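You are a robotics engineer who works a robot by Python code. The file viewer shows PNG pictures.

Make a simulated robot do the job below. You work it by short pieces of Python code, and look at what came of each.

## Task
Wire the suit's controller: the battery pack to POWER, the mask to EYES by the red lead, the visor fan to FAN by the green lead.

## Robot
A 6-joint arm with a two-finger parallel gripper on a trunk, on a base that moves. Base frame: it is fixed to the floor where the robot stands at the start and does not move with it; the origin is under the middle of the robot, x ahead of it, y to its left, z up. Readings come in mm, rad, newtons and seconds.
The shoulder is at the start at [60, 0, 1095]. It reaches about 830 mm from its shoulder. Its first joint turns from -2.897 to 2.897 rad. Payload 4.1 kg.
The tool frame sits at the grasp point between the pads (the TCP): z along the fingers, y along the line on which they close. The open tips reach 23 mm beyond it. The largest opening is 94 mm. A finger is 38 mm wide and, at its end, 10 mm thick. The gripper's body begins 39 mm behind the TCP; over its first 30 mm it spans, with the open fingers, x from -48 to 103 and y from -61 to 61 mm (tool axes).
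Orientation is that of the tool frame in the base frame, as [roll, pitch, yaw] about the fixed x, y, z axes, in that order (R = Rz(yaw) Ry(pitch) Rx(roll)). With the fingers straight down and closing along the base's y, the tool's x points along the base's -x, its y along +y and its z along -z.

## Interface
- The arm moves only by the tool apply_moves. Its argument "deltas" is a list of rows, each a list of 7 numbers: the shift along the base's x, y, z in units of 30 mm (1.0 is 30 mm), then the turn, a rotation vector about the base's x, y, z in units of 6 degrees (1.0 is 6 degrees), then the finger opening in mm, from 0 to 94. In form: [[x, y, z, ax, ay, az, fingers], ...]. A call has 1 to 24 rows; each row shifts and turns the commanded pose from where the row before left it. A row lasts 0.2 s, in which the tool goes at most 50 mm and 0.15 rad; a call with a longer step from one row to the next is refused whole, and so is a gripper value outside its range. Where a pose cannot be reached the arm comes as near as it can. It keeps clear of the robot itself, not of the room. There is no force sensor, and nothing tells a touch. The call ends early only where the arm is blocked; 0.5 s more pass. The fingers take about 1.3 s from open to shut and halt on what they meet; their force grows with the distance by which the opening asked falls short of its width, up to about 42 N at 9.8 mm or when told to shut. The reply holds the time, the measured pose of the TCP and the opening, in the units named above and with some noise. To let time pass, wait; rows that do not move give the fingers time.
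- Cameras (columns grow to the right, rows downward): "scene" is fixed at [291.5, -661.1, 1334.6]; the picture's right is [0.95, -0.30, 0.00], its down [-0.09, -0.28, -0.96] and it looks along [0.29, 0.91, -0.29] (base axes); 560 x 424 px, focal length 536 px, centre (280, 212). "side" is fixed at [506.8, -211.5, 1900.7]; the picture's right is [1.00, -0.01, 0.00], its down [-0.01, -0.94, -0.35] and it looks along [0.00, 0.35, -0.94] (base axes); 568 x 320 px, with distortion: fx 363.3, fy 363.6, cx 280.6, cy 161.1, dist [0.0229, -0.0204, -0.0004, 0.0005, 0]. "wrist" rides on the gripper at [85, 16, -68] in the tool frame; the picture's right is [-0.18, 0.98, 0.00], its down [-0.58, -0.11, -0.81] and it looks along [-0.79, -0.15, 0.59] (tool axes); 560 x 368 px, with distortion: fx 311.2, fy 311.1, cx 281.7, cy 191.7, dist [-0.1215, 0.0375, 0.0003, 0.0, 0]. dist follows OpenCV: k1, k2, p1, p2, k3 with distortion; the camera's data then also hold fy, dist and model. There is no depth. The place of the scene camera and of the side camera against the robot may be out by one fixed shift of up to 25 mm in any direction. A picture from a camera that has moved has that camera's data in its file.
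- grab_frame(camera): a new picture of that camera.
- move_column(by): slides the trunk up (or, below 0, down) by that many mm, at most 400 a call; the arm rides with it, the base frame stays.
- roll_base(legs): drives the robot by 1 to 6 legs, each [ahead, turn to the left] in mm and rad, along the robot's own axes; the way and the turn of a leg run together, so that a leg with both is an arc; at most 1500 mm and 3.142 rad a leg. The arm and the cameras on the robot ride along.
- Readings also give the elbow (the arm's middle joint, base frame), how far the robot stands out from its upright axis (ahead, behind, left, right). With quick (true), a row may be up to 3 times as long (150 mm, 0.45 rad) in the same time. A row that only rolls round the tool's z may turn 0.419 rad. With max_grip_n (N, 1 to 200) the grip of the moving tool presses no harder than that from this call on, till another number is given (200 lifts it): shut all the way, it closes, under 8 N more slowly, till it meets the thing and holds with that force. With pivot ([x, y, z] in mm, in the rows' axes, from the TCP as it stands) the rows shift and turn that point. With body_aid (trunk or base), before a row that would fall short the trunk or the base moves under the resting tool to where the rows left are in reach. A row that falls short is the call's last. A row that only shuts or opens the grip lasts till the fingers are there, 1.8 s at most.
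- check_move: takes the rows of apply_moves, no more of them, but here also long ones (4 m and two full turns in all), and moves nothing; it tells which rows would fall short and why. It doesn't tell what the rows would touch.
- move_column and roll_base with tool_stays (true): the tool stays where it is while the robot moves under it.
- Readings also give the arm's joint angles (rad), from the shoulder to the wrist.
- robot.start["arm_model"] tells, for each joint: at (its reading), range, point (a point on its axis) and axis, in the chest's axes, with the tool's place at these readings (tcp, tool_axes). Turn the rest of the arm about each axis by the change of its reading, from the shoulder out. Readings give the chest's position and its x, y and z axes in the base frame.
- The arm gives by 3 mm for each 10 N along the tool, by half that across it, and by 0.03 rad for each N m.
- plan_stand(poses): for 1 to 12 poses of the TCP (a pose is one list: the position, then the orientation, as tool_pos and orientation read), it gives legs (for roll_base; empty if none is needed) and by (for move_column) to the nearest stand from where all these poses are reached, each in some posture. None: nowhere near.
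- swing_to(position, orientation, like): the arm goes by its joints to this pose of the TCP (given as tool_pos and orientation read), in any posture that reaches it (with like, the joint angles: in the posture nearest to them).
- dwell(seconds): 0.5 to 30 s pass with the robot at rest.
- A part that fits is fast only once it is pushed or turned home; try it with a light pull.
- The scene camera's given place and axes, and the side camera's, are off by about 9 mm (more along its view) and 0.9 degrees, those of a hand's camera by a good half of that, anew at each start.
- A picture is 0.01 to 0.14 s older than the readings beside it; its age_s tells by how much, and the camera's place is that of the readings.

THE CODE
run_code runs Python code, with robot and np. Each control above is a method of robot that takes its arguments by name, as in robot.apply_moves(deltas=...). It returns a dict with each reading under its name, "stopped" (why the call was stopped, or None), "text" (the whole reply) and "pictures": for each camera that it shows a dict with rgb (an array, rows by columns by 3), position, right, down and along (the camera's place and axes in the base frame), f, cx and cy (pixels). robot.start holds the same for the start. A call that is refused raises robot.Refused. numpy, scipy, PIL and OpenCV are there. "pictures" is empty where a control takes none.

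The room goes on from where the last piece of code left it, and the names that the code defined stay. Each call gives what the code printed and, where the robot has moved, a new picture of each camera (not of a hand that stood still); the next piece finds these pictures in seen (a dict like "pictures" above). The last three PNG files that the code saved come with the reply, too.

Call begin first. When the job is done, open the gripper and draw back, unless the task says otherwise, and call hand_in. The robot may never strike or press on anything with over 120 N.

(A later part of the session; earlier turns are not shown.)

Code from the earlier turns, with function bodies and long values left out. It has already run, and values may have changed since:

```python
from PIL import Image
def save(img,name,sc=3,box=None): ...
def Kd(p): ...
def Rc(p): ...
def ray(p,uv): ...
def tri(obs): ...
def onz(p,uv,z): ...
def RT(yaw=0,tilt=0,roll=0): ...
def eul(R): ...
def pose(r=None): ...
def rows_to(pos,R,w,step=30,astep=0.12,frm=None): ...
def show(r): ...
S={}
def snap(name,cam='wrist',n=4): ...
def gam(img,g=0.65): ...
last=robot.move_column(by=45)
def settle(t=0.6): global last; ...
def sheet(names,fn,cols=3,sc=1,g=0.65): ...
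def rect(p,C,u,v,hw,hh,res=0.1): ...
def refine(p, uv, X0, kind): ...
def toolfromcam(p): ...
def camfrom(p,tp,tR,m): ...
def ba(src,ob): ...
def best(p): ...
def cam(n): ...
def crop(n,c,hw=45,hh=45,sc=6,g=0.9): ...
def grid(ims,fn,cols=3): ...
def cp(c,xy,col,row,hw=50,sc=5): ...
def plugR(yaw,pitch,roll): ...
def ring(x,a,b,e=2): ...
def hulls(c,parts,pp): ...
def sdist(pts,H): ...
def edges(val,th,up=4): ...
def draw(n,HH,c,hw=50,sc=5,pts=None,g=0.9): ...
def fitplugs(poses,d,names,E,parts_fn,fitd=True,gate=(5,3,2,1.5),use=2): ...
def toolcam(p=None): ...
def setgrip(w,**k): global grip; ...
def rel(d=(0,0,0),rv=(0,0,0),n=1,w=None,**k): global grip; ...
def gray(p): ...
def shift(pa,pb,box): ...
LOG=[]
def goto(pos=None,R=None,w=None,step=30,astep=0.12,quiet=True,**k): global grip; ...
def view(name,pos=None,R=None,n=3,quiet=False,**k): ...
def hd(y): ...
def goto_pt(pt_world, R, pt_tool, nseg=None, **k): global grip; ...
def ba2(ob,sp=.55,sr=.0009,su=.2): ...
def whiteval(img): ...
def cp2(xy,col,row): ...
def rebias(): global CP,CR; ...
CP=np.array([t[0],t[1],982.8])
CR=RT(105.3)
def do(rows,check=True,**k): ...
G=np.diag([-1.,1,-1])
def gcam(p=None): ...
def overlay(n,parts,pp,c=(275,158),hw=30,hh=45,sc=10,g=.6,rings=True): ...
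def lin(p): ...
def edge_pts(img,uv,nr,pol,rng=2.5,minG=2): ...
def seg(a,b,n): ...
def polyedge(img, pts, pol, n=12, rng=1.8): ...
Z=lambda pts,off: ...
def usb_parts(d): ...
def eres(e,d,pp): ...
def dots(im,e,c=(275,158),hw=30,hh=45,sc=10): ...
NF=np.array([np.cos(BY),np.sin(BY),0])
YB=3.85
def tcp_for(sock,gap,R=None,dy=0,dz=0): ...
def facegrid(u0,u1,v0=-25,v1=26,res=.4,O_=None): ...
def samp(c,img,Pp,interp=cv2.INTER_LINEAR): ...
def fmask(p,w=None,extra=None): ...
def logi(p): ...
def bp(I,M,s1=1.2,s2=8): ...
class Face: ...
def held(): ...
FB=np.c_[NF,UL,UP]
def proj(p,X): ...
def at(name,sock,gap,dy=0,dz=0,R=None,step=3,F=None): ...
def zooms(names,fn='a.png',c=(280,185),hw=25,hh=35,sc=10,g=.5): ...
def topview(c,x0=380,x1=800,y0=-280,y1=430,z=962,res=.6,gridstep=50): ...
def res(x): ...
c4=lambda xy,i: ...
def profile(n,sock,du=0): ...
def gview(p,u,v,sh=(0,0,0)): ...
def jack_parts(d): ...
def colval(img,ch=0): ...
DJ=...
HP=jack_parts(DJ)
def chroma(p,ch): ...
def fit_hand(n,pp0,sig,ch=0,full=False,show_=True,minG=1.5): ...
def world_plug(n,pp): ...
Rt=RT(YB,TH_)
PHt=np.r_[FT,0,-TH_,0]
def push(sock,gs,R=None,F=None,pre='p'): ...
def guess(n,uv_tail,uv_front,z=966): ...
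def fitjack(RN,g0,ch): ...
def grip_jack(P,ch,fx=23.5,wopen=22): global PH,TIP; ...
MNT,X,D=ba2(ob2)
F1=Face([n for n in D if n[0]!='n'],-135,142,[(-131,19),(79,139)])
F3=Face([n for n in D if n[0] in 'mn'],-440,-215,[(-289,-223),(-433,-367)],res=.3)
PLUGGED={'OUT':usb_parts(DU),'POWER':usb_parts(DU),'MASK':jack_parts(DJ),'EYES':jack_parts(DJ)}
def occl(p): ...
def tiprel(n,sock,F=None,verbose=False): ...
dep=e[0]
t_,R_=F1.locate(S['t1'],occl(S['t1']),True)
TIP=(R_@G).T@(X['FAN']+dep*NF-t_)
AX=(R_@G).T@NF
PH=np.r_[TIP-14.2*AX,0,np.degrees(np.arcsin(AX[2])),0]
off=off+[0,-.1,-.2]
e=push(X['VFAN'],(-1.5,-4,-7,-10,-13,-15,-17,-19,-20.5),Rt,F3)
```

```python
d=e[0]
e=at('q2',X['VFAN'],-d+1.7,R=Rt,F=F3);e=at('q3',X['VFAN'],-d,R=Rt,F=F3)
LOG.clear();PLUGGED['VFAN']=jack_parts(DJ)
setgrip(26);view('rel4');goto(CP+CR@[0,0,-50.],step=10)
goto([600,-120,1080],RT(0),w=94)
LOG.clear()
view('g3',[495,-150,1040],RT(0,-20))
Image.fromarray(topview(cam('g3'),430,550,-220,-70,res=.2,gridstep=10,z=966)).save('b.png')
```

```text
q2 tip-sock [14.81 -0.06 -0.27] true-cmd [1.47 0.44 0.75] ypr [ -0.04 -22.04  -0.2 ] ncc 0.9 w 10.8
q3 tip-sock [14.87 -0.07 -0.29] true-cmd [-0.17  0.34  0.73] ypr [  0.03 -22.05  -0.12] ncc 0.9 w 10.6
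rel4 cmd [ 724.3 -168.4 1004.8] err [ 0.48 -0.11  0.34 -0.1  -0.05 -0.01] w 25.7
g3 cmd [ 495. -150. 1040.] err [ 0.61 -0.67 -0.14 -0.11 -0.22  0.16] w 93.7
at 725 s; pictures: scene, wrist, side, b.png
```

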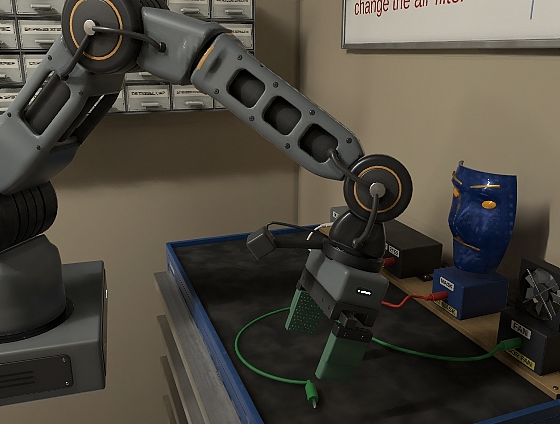

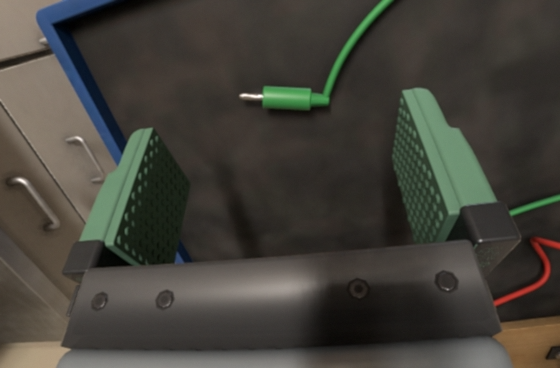

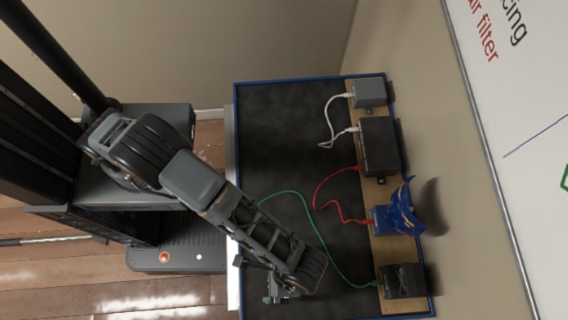

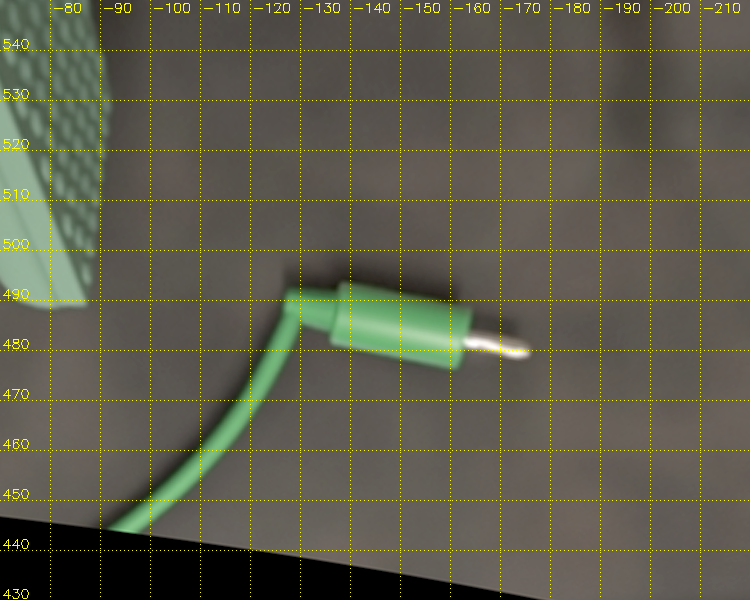

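```python
h=-101.5;fr=np.array([482,-162.5,0]);t=fr+2*hd(h)
goto([t[0],t[1],1012],RT(h+180));setgrip(24,max_grip_n=18);settle(.5);print(last['width'])
view('a0',[t[0],t[1],984],step=6)
setgrip(0,max_grip_n=20);view('a1')
goto([475,-140,1040],step=10)
goto([450,-60,1110],RT(40),step=15)
goto([440,30,1130],RT(-20),step=15)
goto([460,130,1110],RT(-80),step=15)
goto([495,235,1040],RT(-105),step=15)
view('a2')
```

```text
28.6
a0 cmd [ 481.6 -164.5  984. ] err [-0.91 -0.71  0.99  0.21 -0.48  0.05] w 23.8
a1 cmd [ 481.6 -164.5  984. ] err [-0.84 -0.77  0.79  0.21 -0.48  0.04] w 10.9
a2 cmd [ 495.  235. 1040.] err [-0.29 -0.61  1.9   0.08  0.4   0.09] w 10.9
at 748 s; pictures: scene, wrist, side
```

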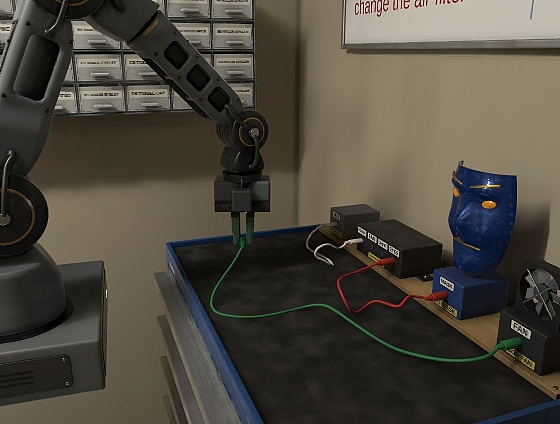

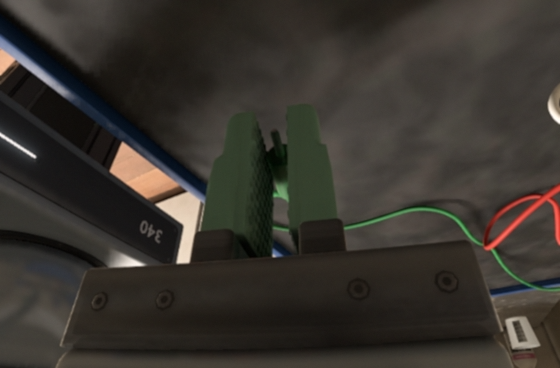

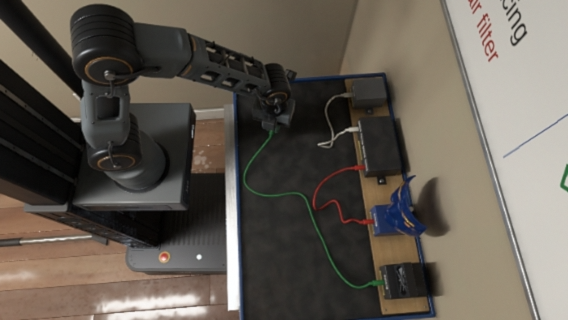

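```python
goto([520,248,1000],RT(-122),step=10)
goto([528,258,983.5],step=5);view('p0')
setgrip(24);view('p1');goto(CP+[0,0,30],step=10)
c=np.array([528,258,0])-14*hd(58);LOG.clear()
view('g2',[c[0],c[1],1015],RT(-32),w=70)
view('g3',[c[0],c[1],1040],RT(-32,-20))
view('g1',[c[0]-5,c[1]-8,1010],RT(58))
sheet(['g2','g3','g1'],'c.png')
Image.fromarray(topview(cam('g3'),460,580,180,310,res=.2,gridstep=10,z=966)).save('b.png')
```

```text
p0 cmd [528.  258.  983.5] err [ 1.1   0.34  0.73 -0.08  0.22 -0.05] w 10.9
p1 cmd [528.  258.  983.5] err [ 1.16  0.43  0.68 -0.08  0.22  0.  ] w 23.9
g2 cmd [ 520.6  246.1 1015. ] err [ 1.16 -0.25  1.28 -0.14 -0.06 -0.31] w 70.3
g3 cmd [ 520.6  246.1 1040. ] err [ 0.42  0.18  1.55 -0.38 -0.13 -0.08] w 70.3
g1 cmd [ 515.6  238.1 1010. ] err [ 0.22 -0.07  1.32  0.13 -0.24 -0.29] w 70.3
at 762 s; pictures: scene, wrist, side, c.png, b.png
```

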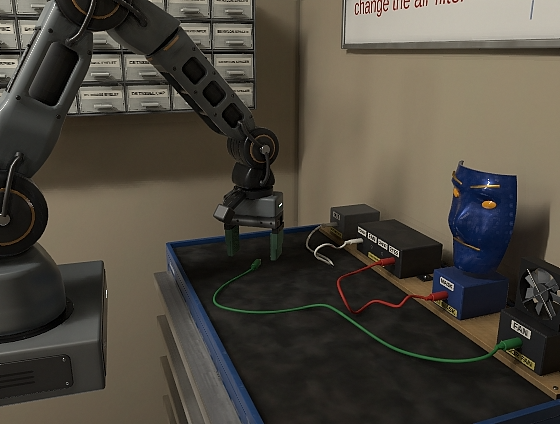

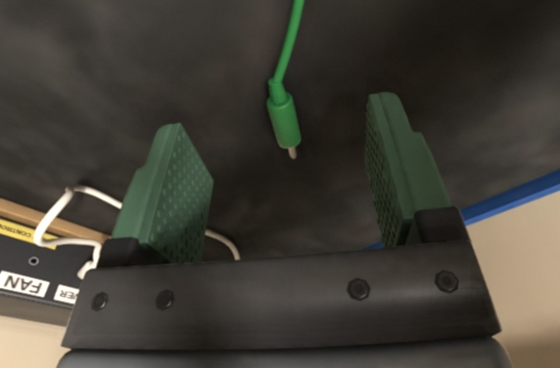

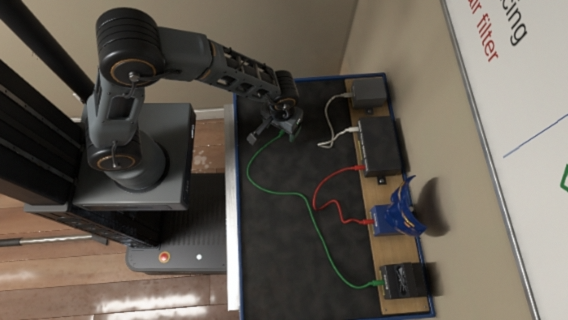

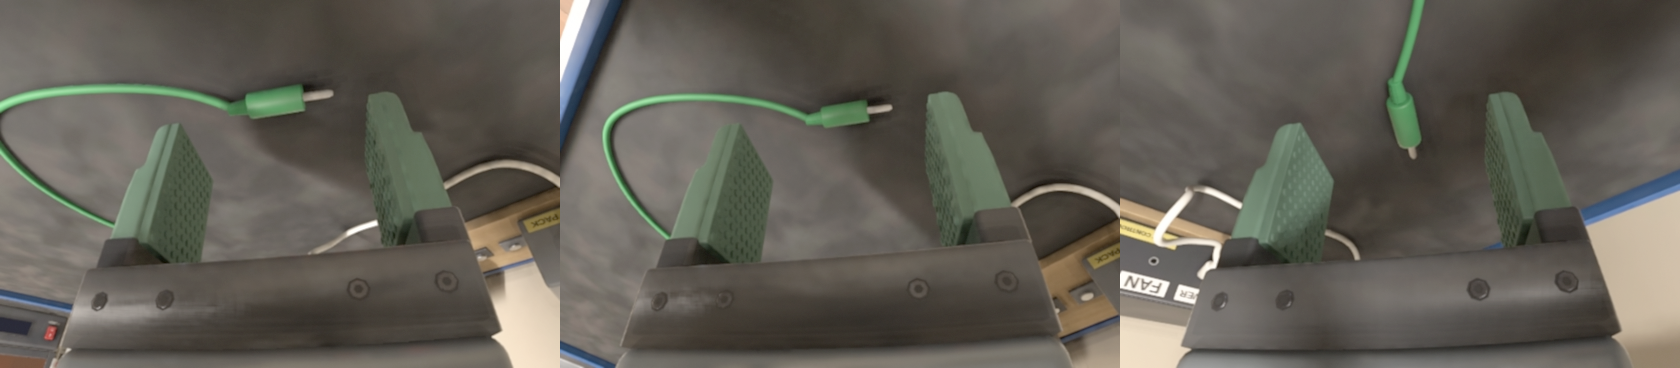

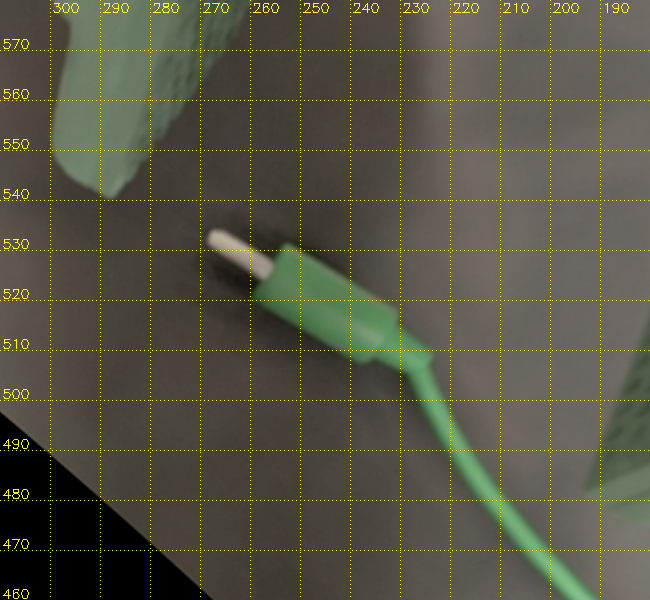

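```python
P2=fitjack(['g1','g2','g3'],[526.3,256.3,965.5,58.5,0,0],1)
rebias()
if abs(P2[4])<1.5: P2[4]=0
q0,im0=grip_jack(P2,1,fx=23.8,wopen=24)
grid([im0,overlay('a1',HP,[q0[0],0,-17.3,0,-1.2,0],c=(275,165),hh=50),overlay('a3',HP,[q0[0],0,-17.3,0,-1.2,0],c=(275,165),hh=50)],'b.png',3)
```

```text
rms 0.3
[[526.8 256.3 964.5  58.6  -0.5  -2.6]] [25.61  5.97 10.53  3.83  2.85] [[1.0, 0.0], [-1.0, 2.1], [-1.2, -0.4]]
bias [ 0.6  -0.04  1.38 -0.13 -0.14 -0.23]
23.8
a0 cmd [514.4 236.  983.2] err [-1.28 -0.17 -0.01  0.11 -0.22  0.13] w 23.8
a1 cmd [514.4 236.  983.2] err [-1.39  0.16 -0.14  0.03 -0.14  0.07] w 10.9
a2 cmd [514.4 236.  991.2] err [-1.37  0.65 -0.32  0.05 -0.16  0.05] w 10.9
a3 cmd [ 514.4  236.  1001.2] err [-0.79 -1.44  0.46  0.01 -0.19  0.06] w 11.1
a0 [ 23.45  -0.49 -17.72  -0.35  -1.31   0.  ] tip [ 37.44  -0.57 -18.04] 88 20
at 775 s; pictures: scene, wrist, side, a.png, b.png
```

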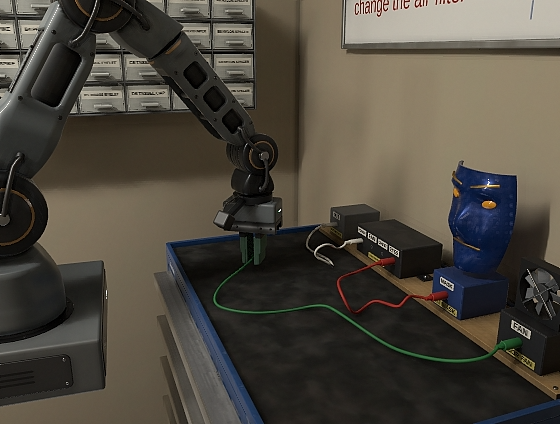

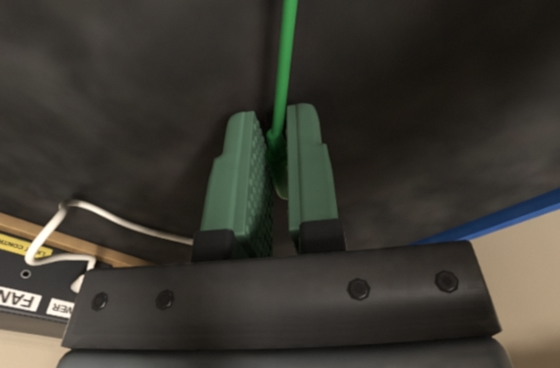

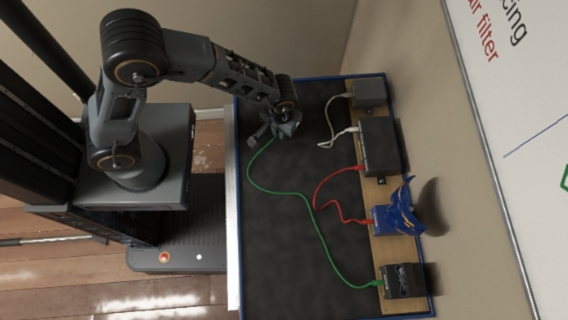

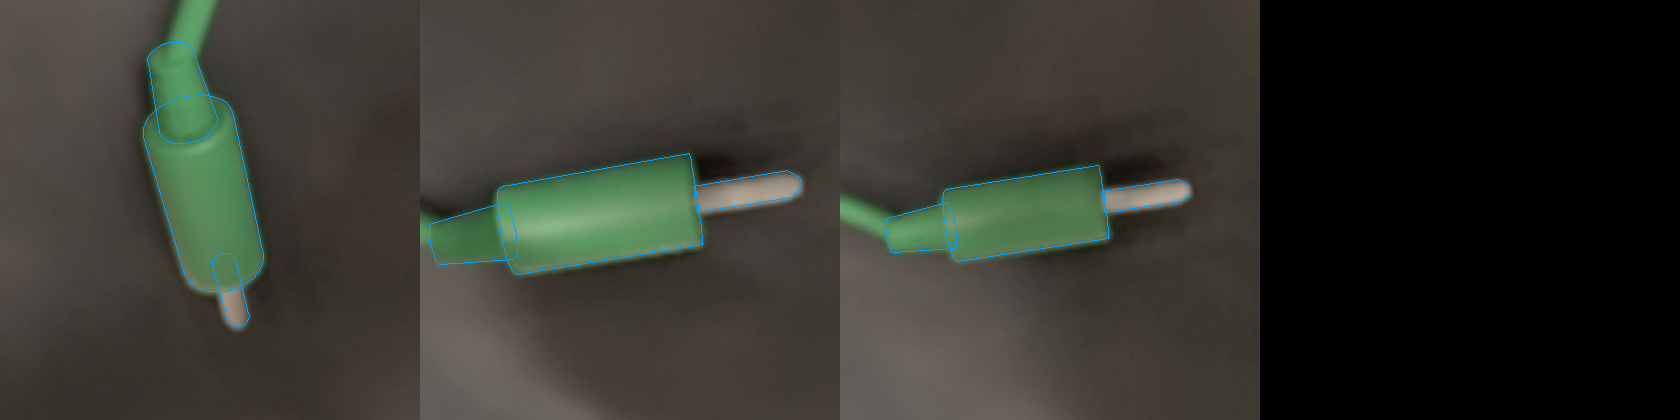

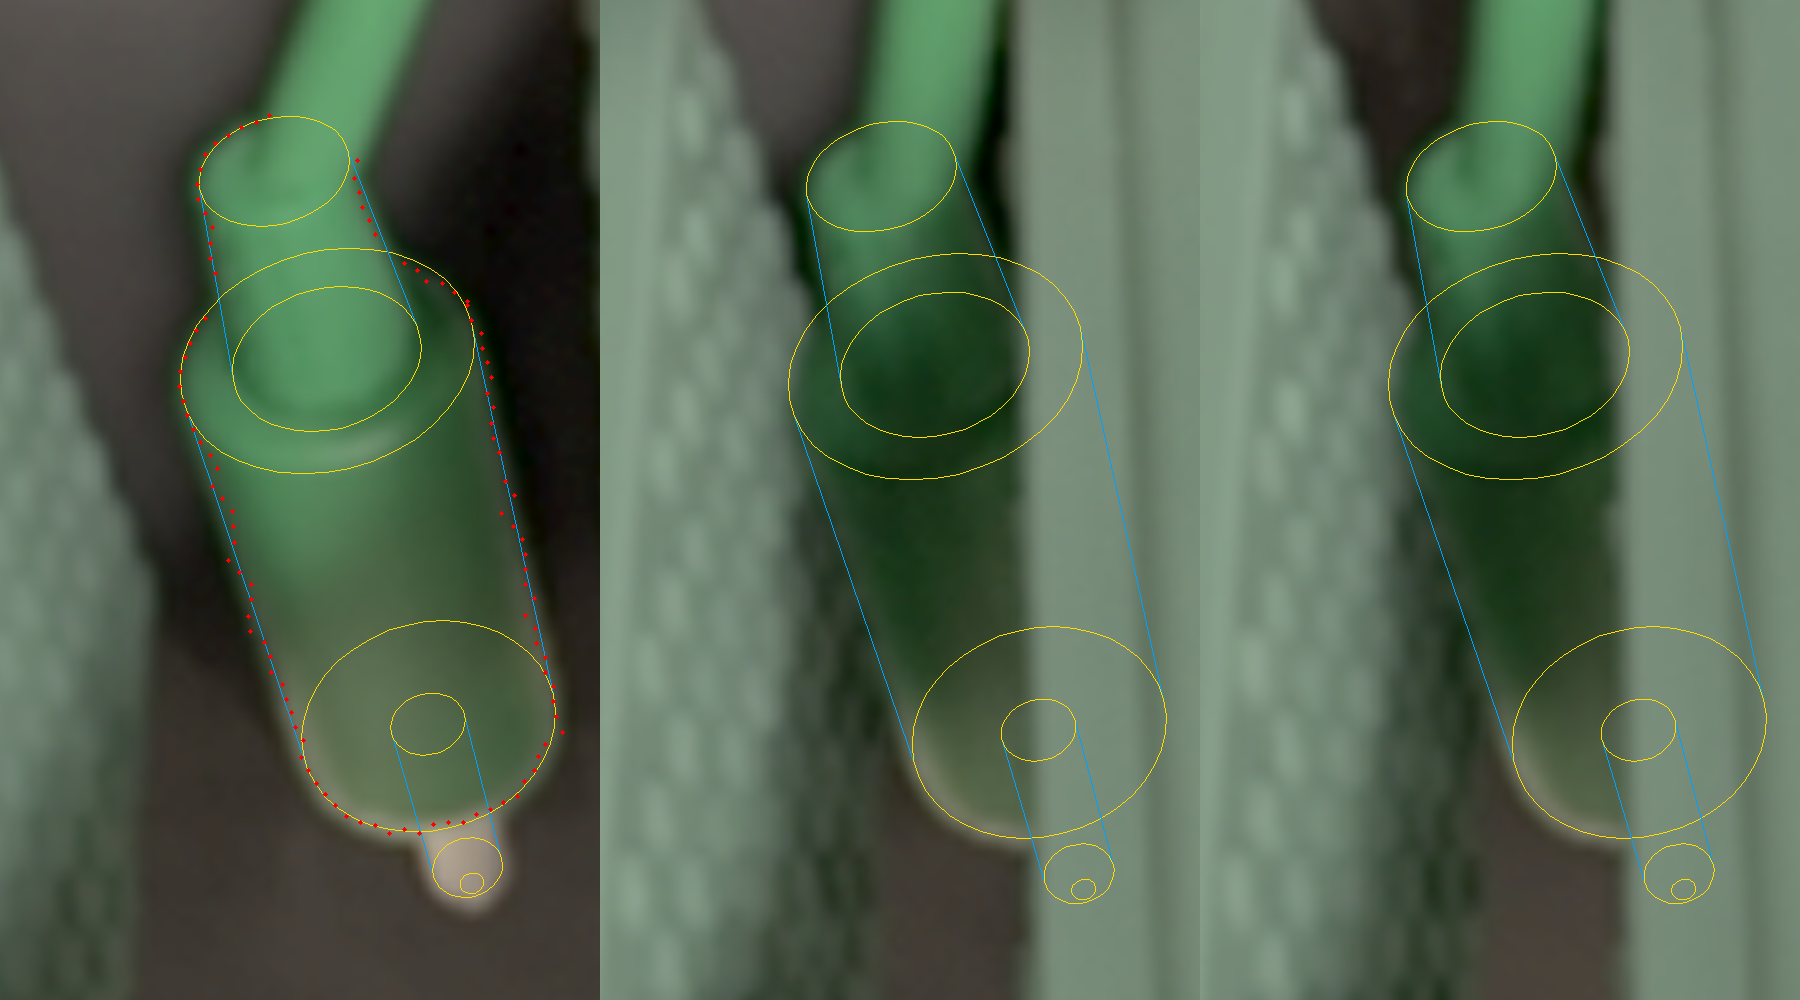

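```python
PH=np.array([23.45,0,-17.3,0,-1.2,0]);TIP=np.array([37.7,0,-17.6]);off=np.array([1,.3,.6])
goto([545,205,1045],RT(40),step=12)
goto([610,160,1060],RT(10),step=12)
goto([675,168,1055],RT(YB),step=12)
goto([678,190,1035],RT(YB),step=10)
e=at('i0',X['FAN'],10,step=8)
off=off-(e-[-10,0,0])*.7;print(off)
e=at('i1',X['FAN'],2)
grid([overlay(n,HP,PH,c=(275,165),hh=50) for n in('i0','i1')],'a.png',2)
```

```text
i0 tip-sock [-10.34   0.43   1.08] true-cmd [-1.38 -0.03  0.38] ypr [ 0.33 -0.14 -0.17] ncc 0.95 w 11.1
[ 1.23908194 -0.00262977 -0.15276016]
i1 tip-sock [-1.82  0.2  -0.02] true-cmd [-1.09  0.05  0.07] ypr [ 0.31 -0.1  -0.17] ncc 0.97 w 11.1
at 784 s; pictures: scene, wrist, side, a.png
```

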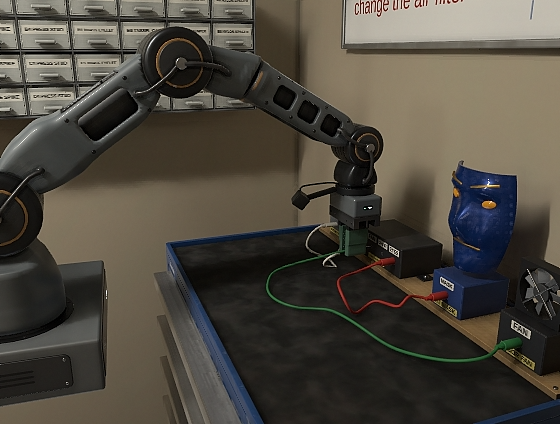

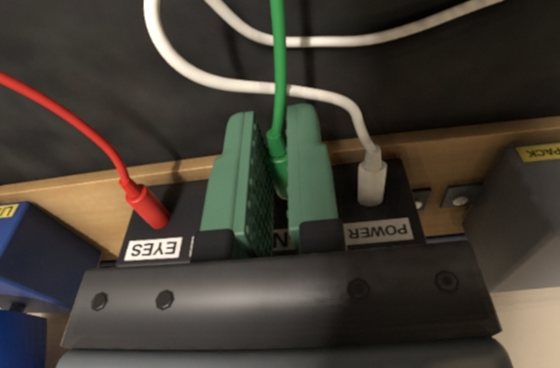

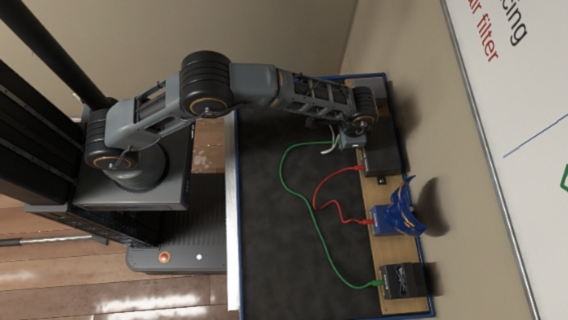

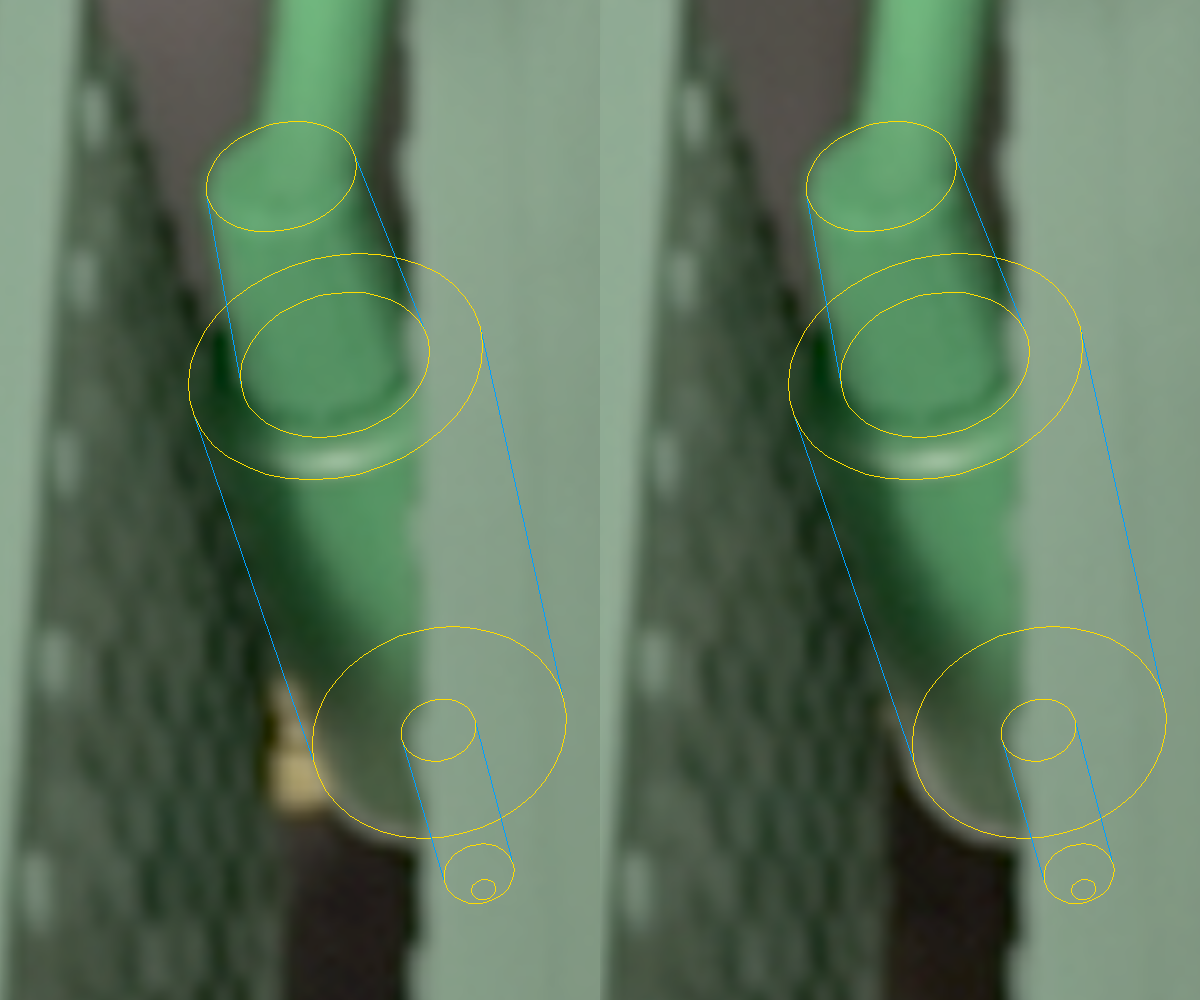

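```python
off=off+[-.1,-.1,0]
e=push(X['FAN'],(-1.5,-4,-7,-10,-13,-15,-17,-19,-20.3))
```

```text
p0 tip-sock [ 1.23  0.2  -0.39] true-cmd [-1.44  0.17 -0.3 ] ypr [ 0.28 -0.1  -0.18] ncc 0.97 w 11.1
p1 tip-sock [ 3.55  0.05 -0.12] true-cmd [-1.6   0.06  0.02] ypr [ 0.22 -0.01 -0.18] ncc 0.97 w 11.1
p2 tip-sock [ 6.55  0.05 -0.13] true-cmd [-1.59  0.03  0.02] ypr [ 0.26  0.   -0.19] ncc 0.97 w 11.1
p3 tip-sock [ 8.04  0.03 -0.15] true-cmd [-3.04  0.02  0.1 ] ypr [ 0.27  0.16 -0.2 ] ncc 0.97 w 11.1
p4 tip-sock [ 9.89  0.05 -0.16] true-cmd [-4.13  0.03  0.26] ypr [ 0.27  0.4  -0.17] ncc 0.97 w 11.1
p5 tip-sock [12.42  0.07 -0.17] true-cmd [-3.63  0.06  0.18] ypr [ 0.26  0.3  -0.19] ncc 0.97 w 11.1
p6 tip-sock [14.02  0.07 -0.18] true-cmd [-4.03  0.03  0.16] ypr [ 0.3   0.29 -0.18] ncc 0.98 w 11.1
p7 tip-sock [14.04  0.08 -0.18] true-cmd [-5.95  0.04  0.29] ypr [ 0.29  0.48 -0.15] ncc 0.97 w 11.1
p8 tip-sock [14.08  0.1  -0.25] true-cmd [-7.15  0.08  0.36] ypr [ 0.26  0.69 -0.15] ncc 0.98 w 11.1
at 793 s; pictures: scene, wrist, side
```

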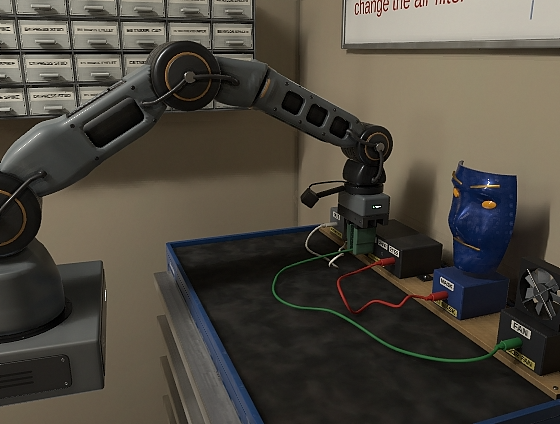

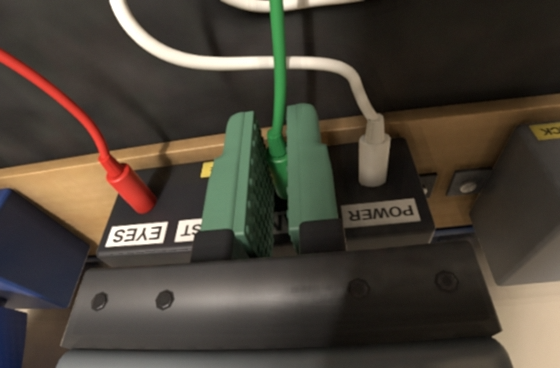

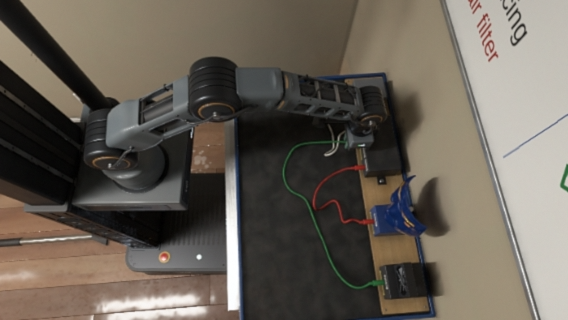

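```python
d=e[0]
e=at('q2',X['FAN'],-d+1.7);e=at('q3',X['FAN'],-d)
PLUGGED['FAN']=jack_parts(DJ)
setgrip(24);view('rel5');goto(CP+[-3,0,50],step=10)
goto([680,190,1075],RT(YB),w=94)
view('z1',[690,215,1065],RT(YB))
view('z2',[685,335,1065],RT(YB))
view('z3',[690,130,1065],RT(YB))
goto([660,40,1075],RT(YB,10))
view('z4',[685,-25,1060],RT(YB,12))
view('z5',[685,-165,1055],RT(YB,15))
ims=[]
for n,k,F in(('z2','OUT',F1),('z1','POWER',F1),('z4','MASK',F3),('z3','EYES',F1),('z5','VFAN',F3),('z1','FAN',F1)):
    S[n].pop('fit',None);F.locate(S[n],occl(S[n])[3:])
    HH=hulls(cam(n),PLUGGED[k][:2],np.r_[X[k],YB,0,0]);ims.append(draw(n,HH,HH[0].mean(0),40,6.5,g=.6));print(k,S[n]['ncc'].round(2))
grid(ims,'a.png',3)
```

```text
q2 tip-sock [14.06  0.1  -0.15] true-cmd [ 0.48  0.06 -0.14] ypr [ 0.3  -0.22 -0.19] ncc 0.97 w 11.1
q3 tip-sock [14.05  0.09 -0.18] true-cmd [-1.16  0.04 -0.01] ypr [ 0.32  0.02 -0.19] ncc 0.98 w 11.1
rel5 cmd [ 706.4  193.9 1013.1] err [ 0.25 -0.26  0.53 -0.24 -0.    0.32] w 23.5
z1 cmd [ 690.  215. 1065.] err [-0.63 -0.61 -0.75 -0.17 -0.21  0.37] w 94.1
z2 cmd [ 685.  335. 1065.] err [-0.95 -0.23 -1.55 -0.19 -0.24  0.35] w 94.1
z3 cmd [ 690.  130. 1065.] err [-0.31  0.86 -0.22 -0.17 -0.23  0.39] w 94.1
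z4 cmd [ 685.  -25. 1060.] err [-1.11 -0.93 -0.43 -0.29 -0.17  0.28] w 94.1
z5 cmd [ 685. -165. 1055.] err [-0.08 -1.15 -1.19  0.05 -0.16  0.09] w 94.1
OUT 0.92
POWER 0.96
MASK 0.96
EYES 0.97
VFAN 0.98
FAN 0.96
at 810 s; pictures: scene, wrist, side, a.png
```

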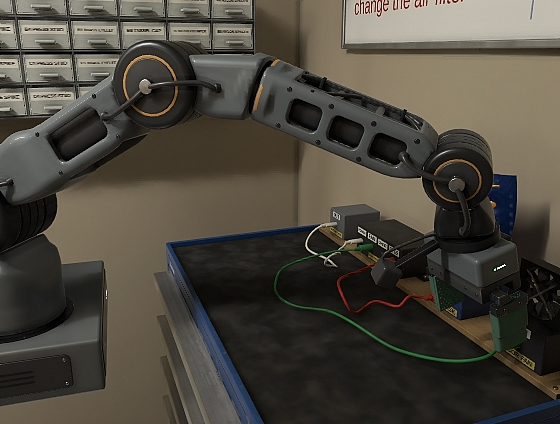

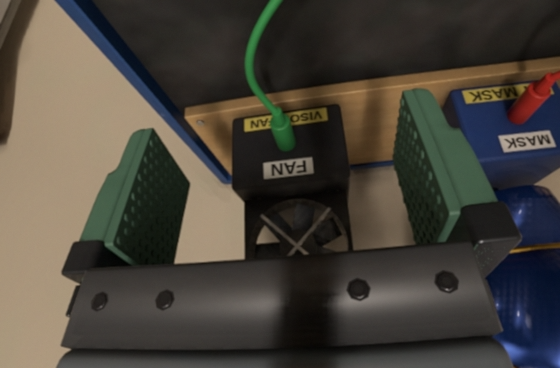

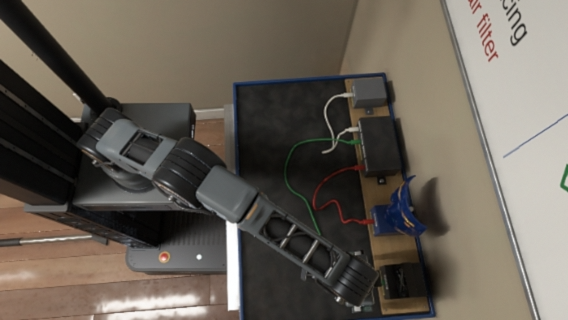

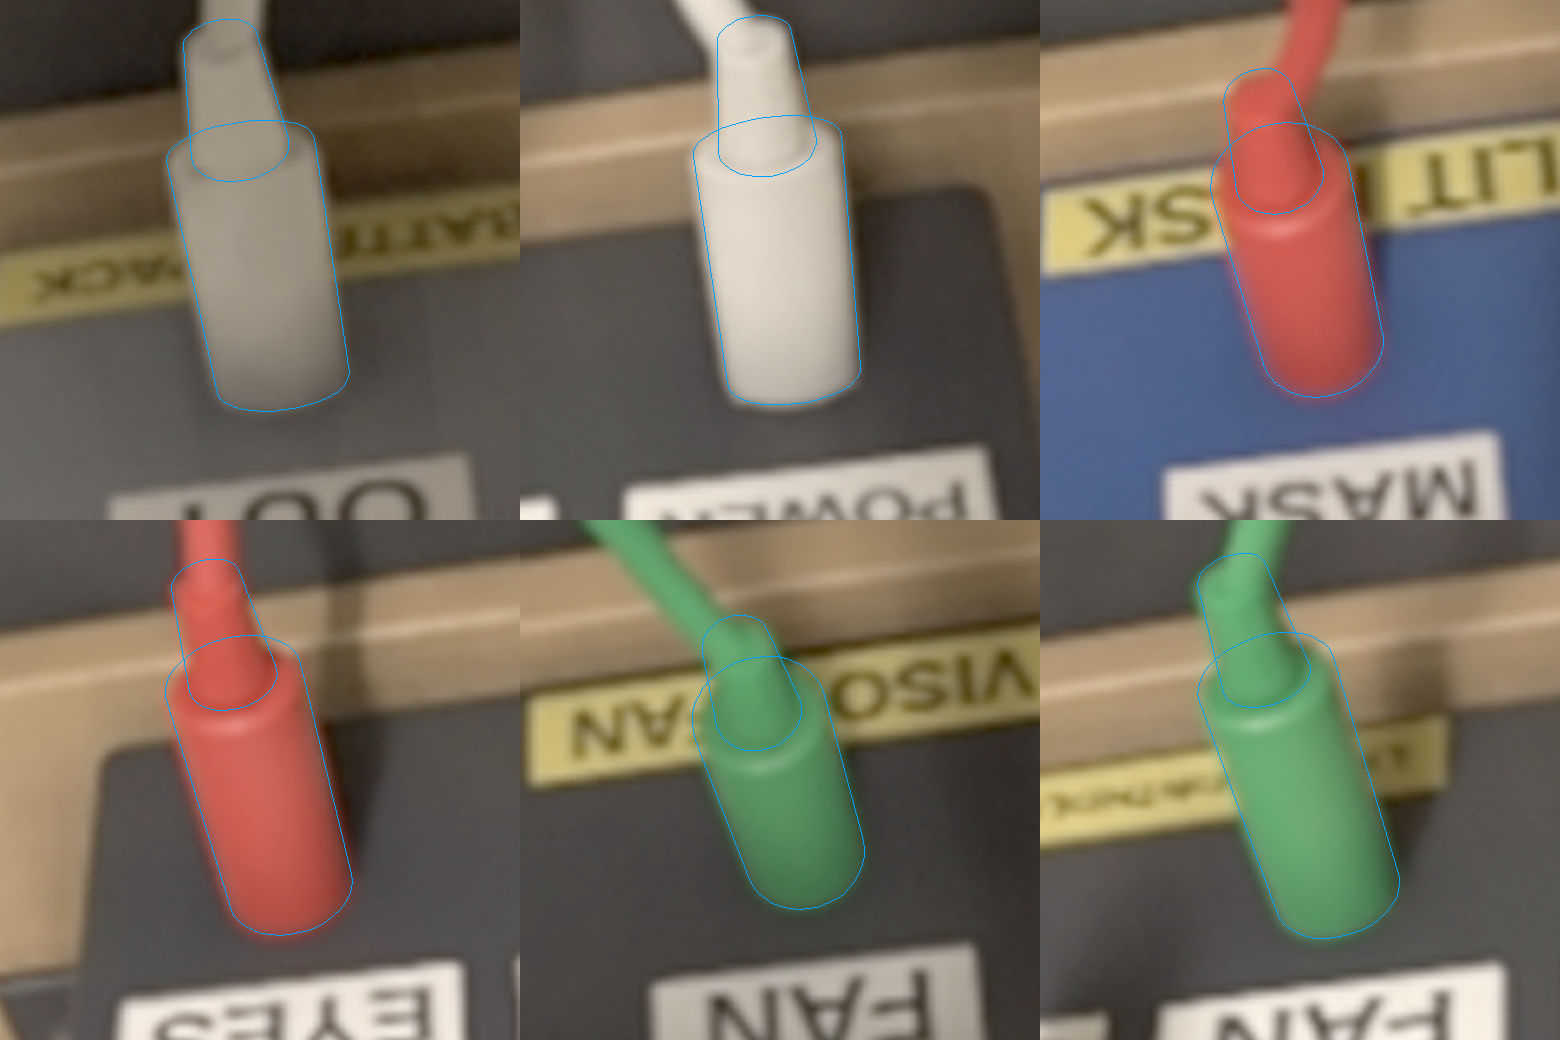

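```python
goto([600,-120,1130],RT(0,5),step=15)
goto([470,100,1230],RT(0),w=94,quiet=False)
settle(3)
save(gam(snap('fin','scene')['rgb'],.75),'a.png',4,(250,150,560,400))
```

```text
t 814.7 pos [470.2, 99.4, 1228.5] ori [3.14, 0.002, 3.14] w 94.1 q [0.115, -0.101, 0.0, 1.92, 0.002, 1.319, -0.117] stop None
at 818 s; pictures: scene, wrist, side, a.png
```

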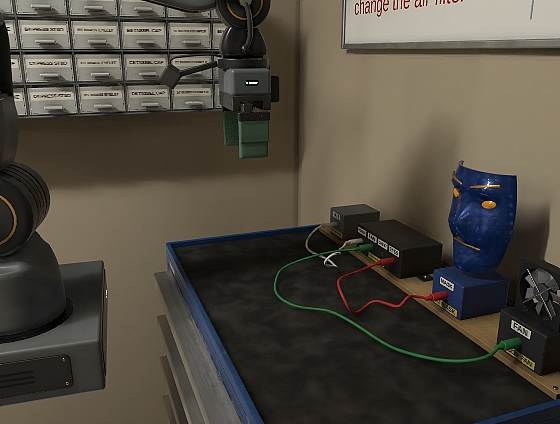

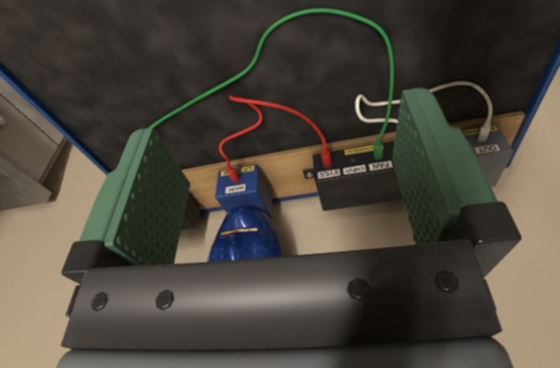

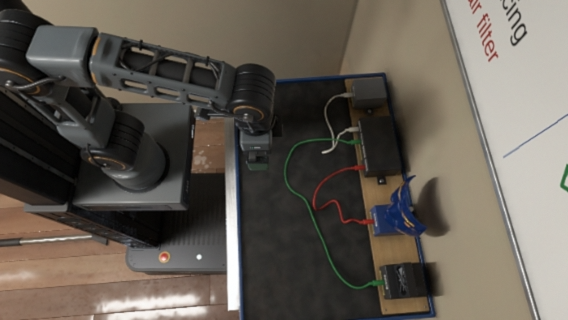

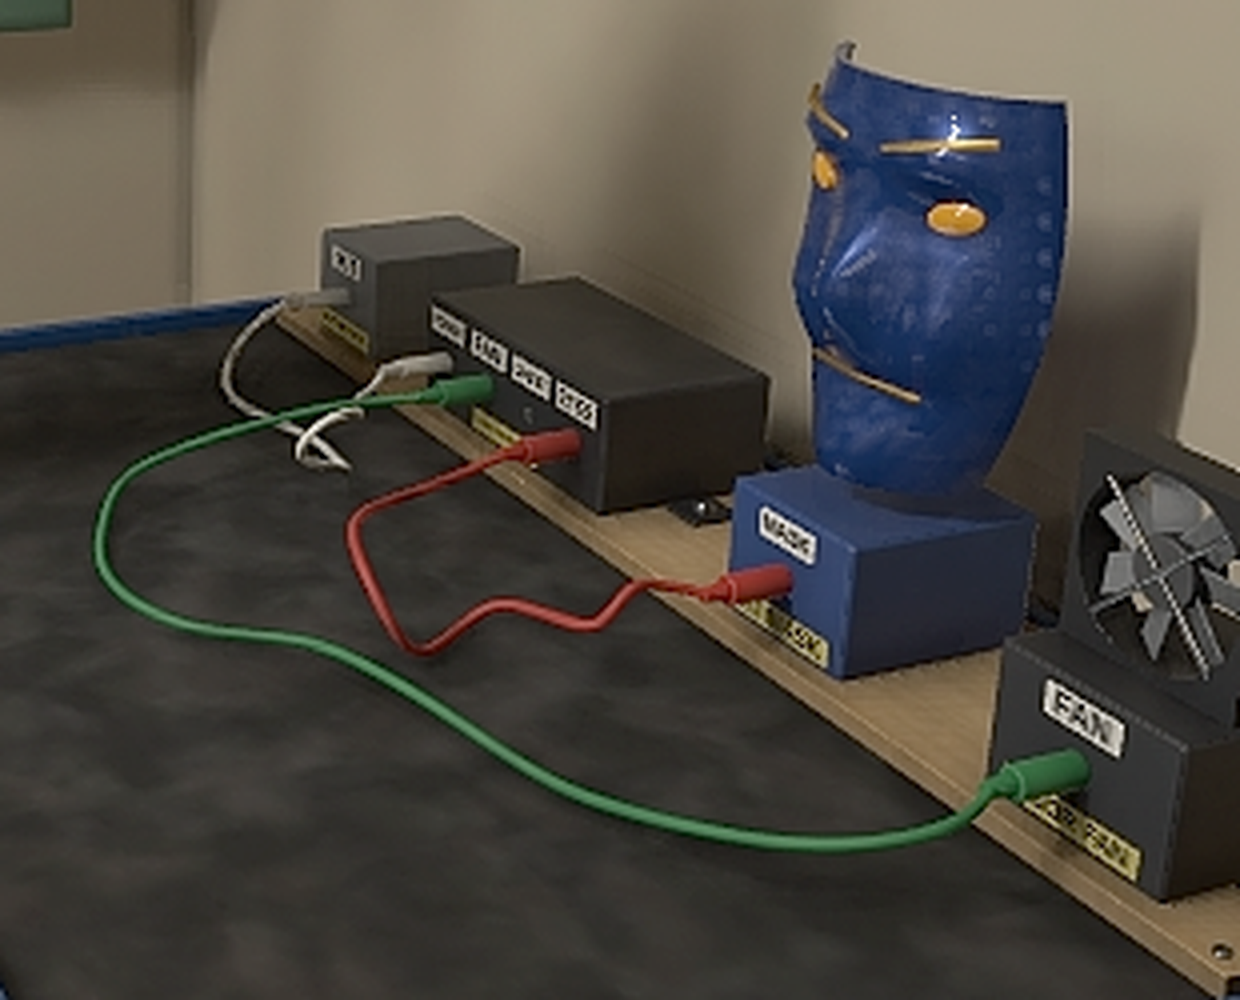

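Request:
hand_in()

```text
Handed in.
```

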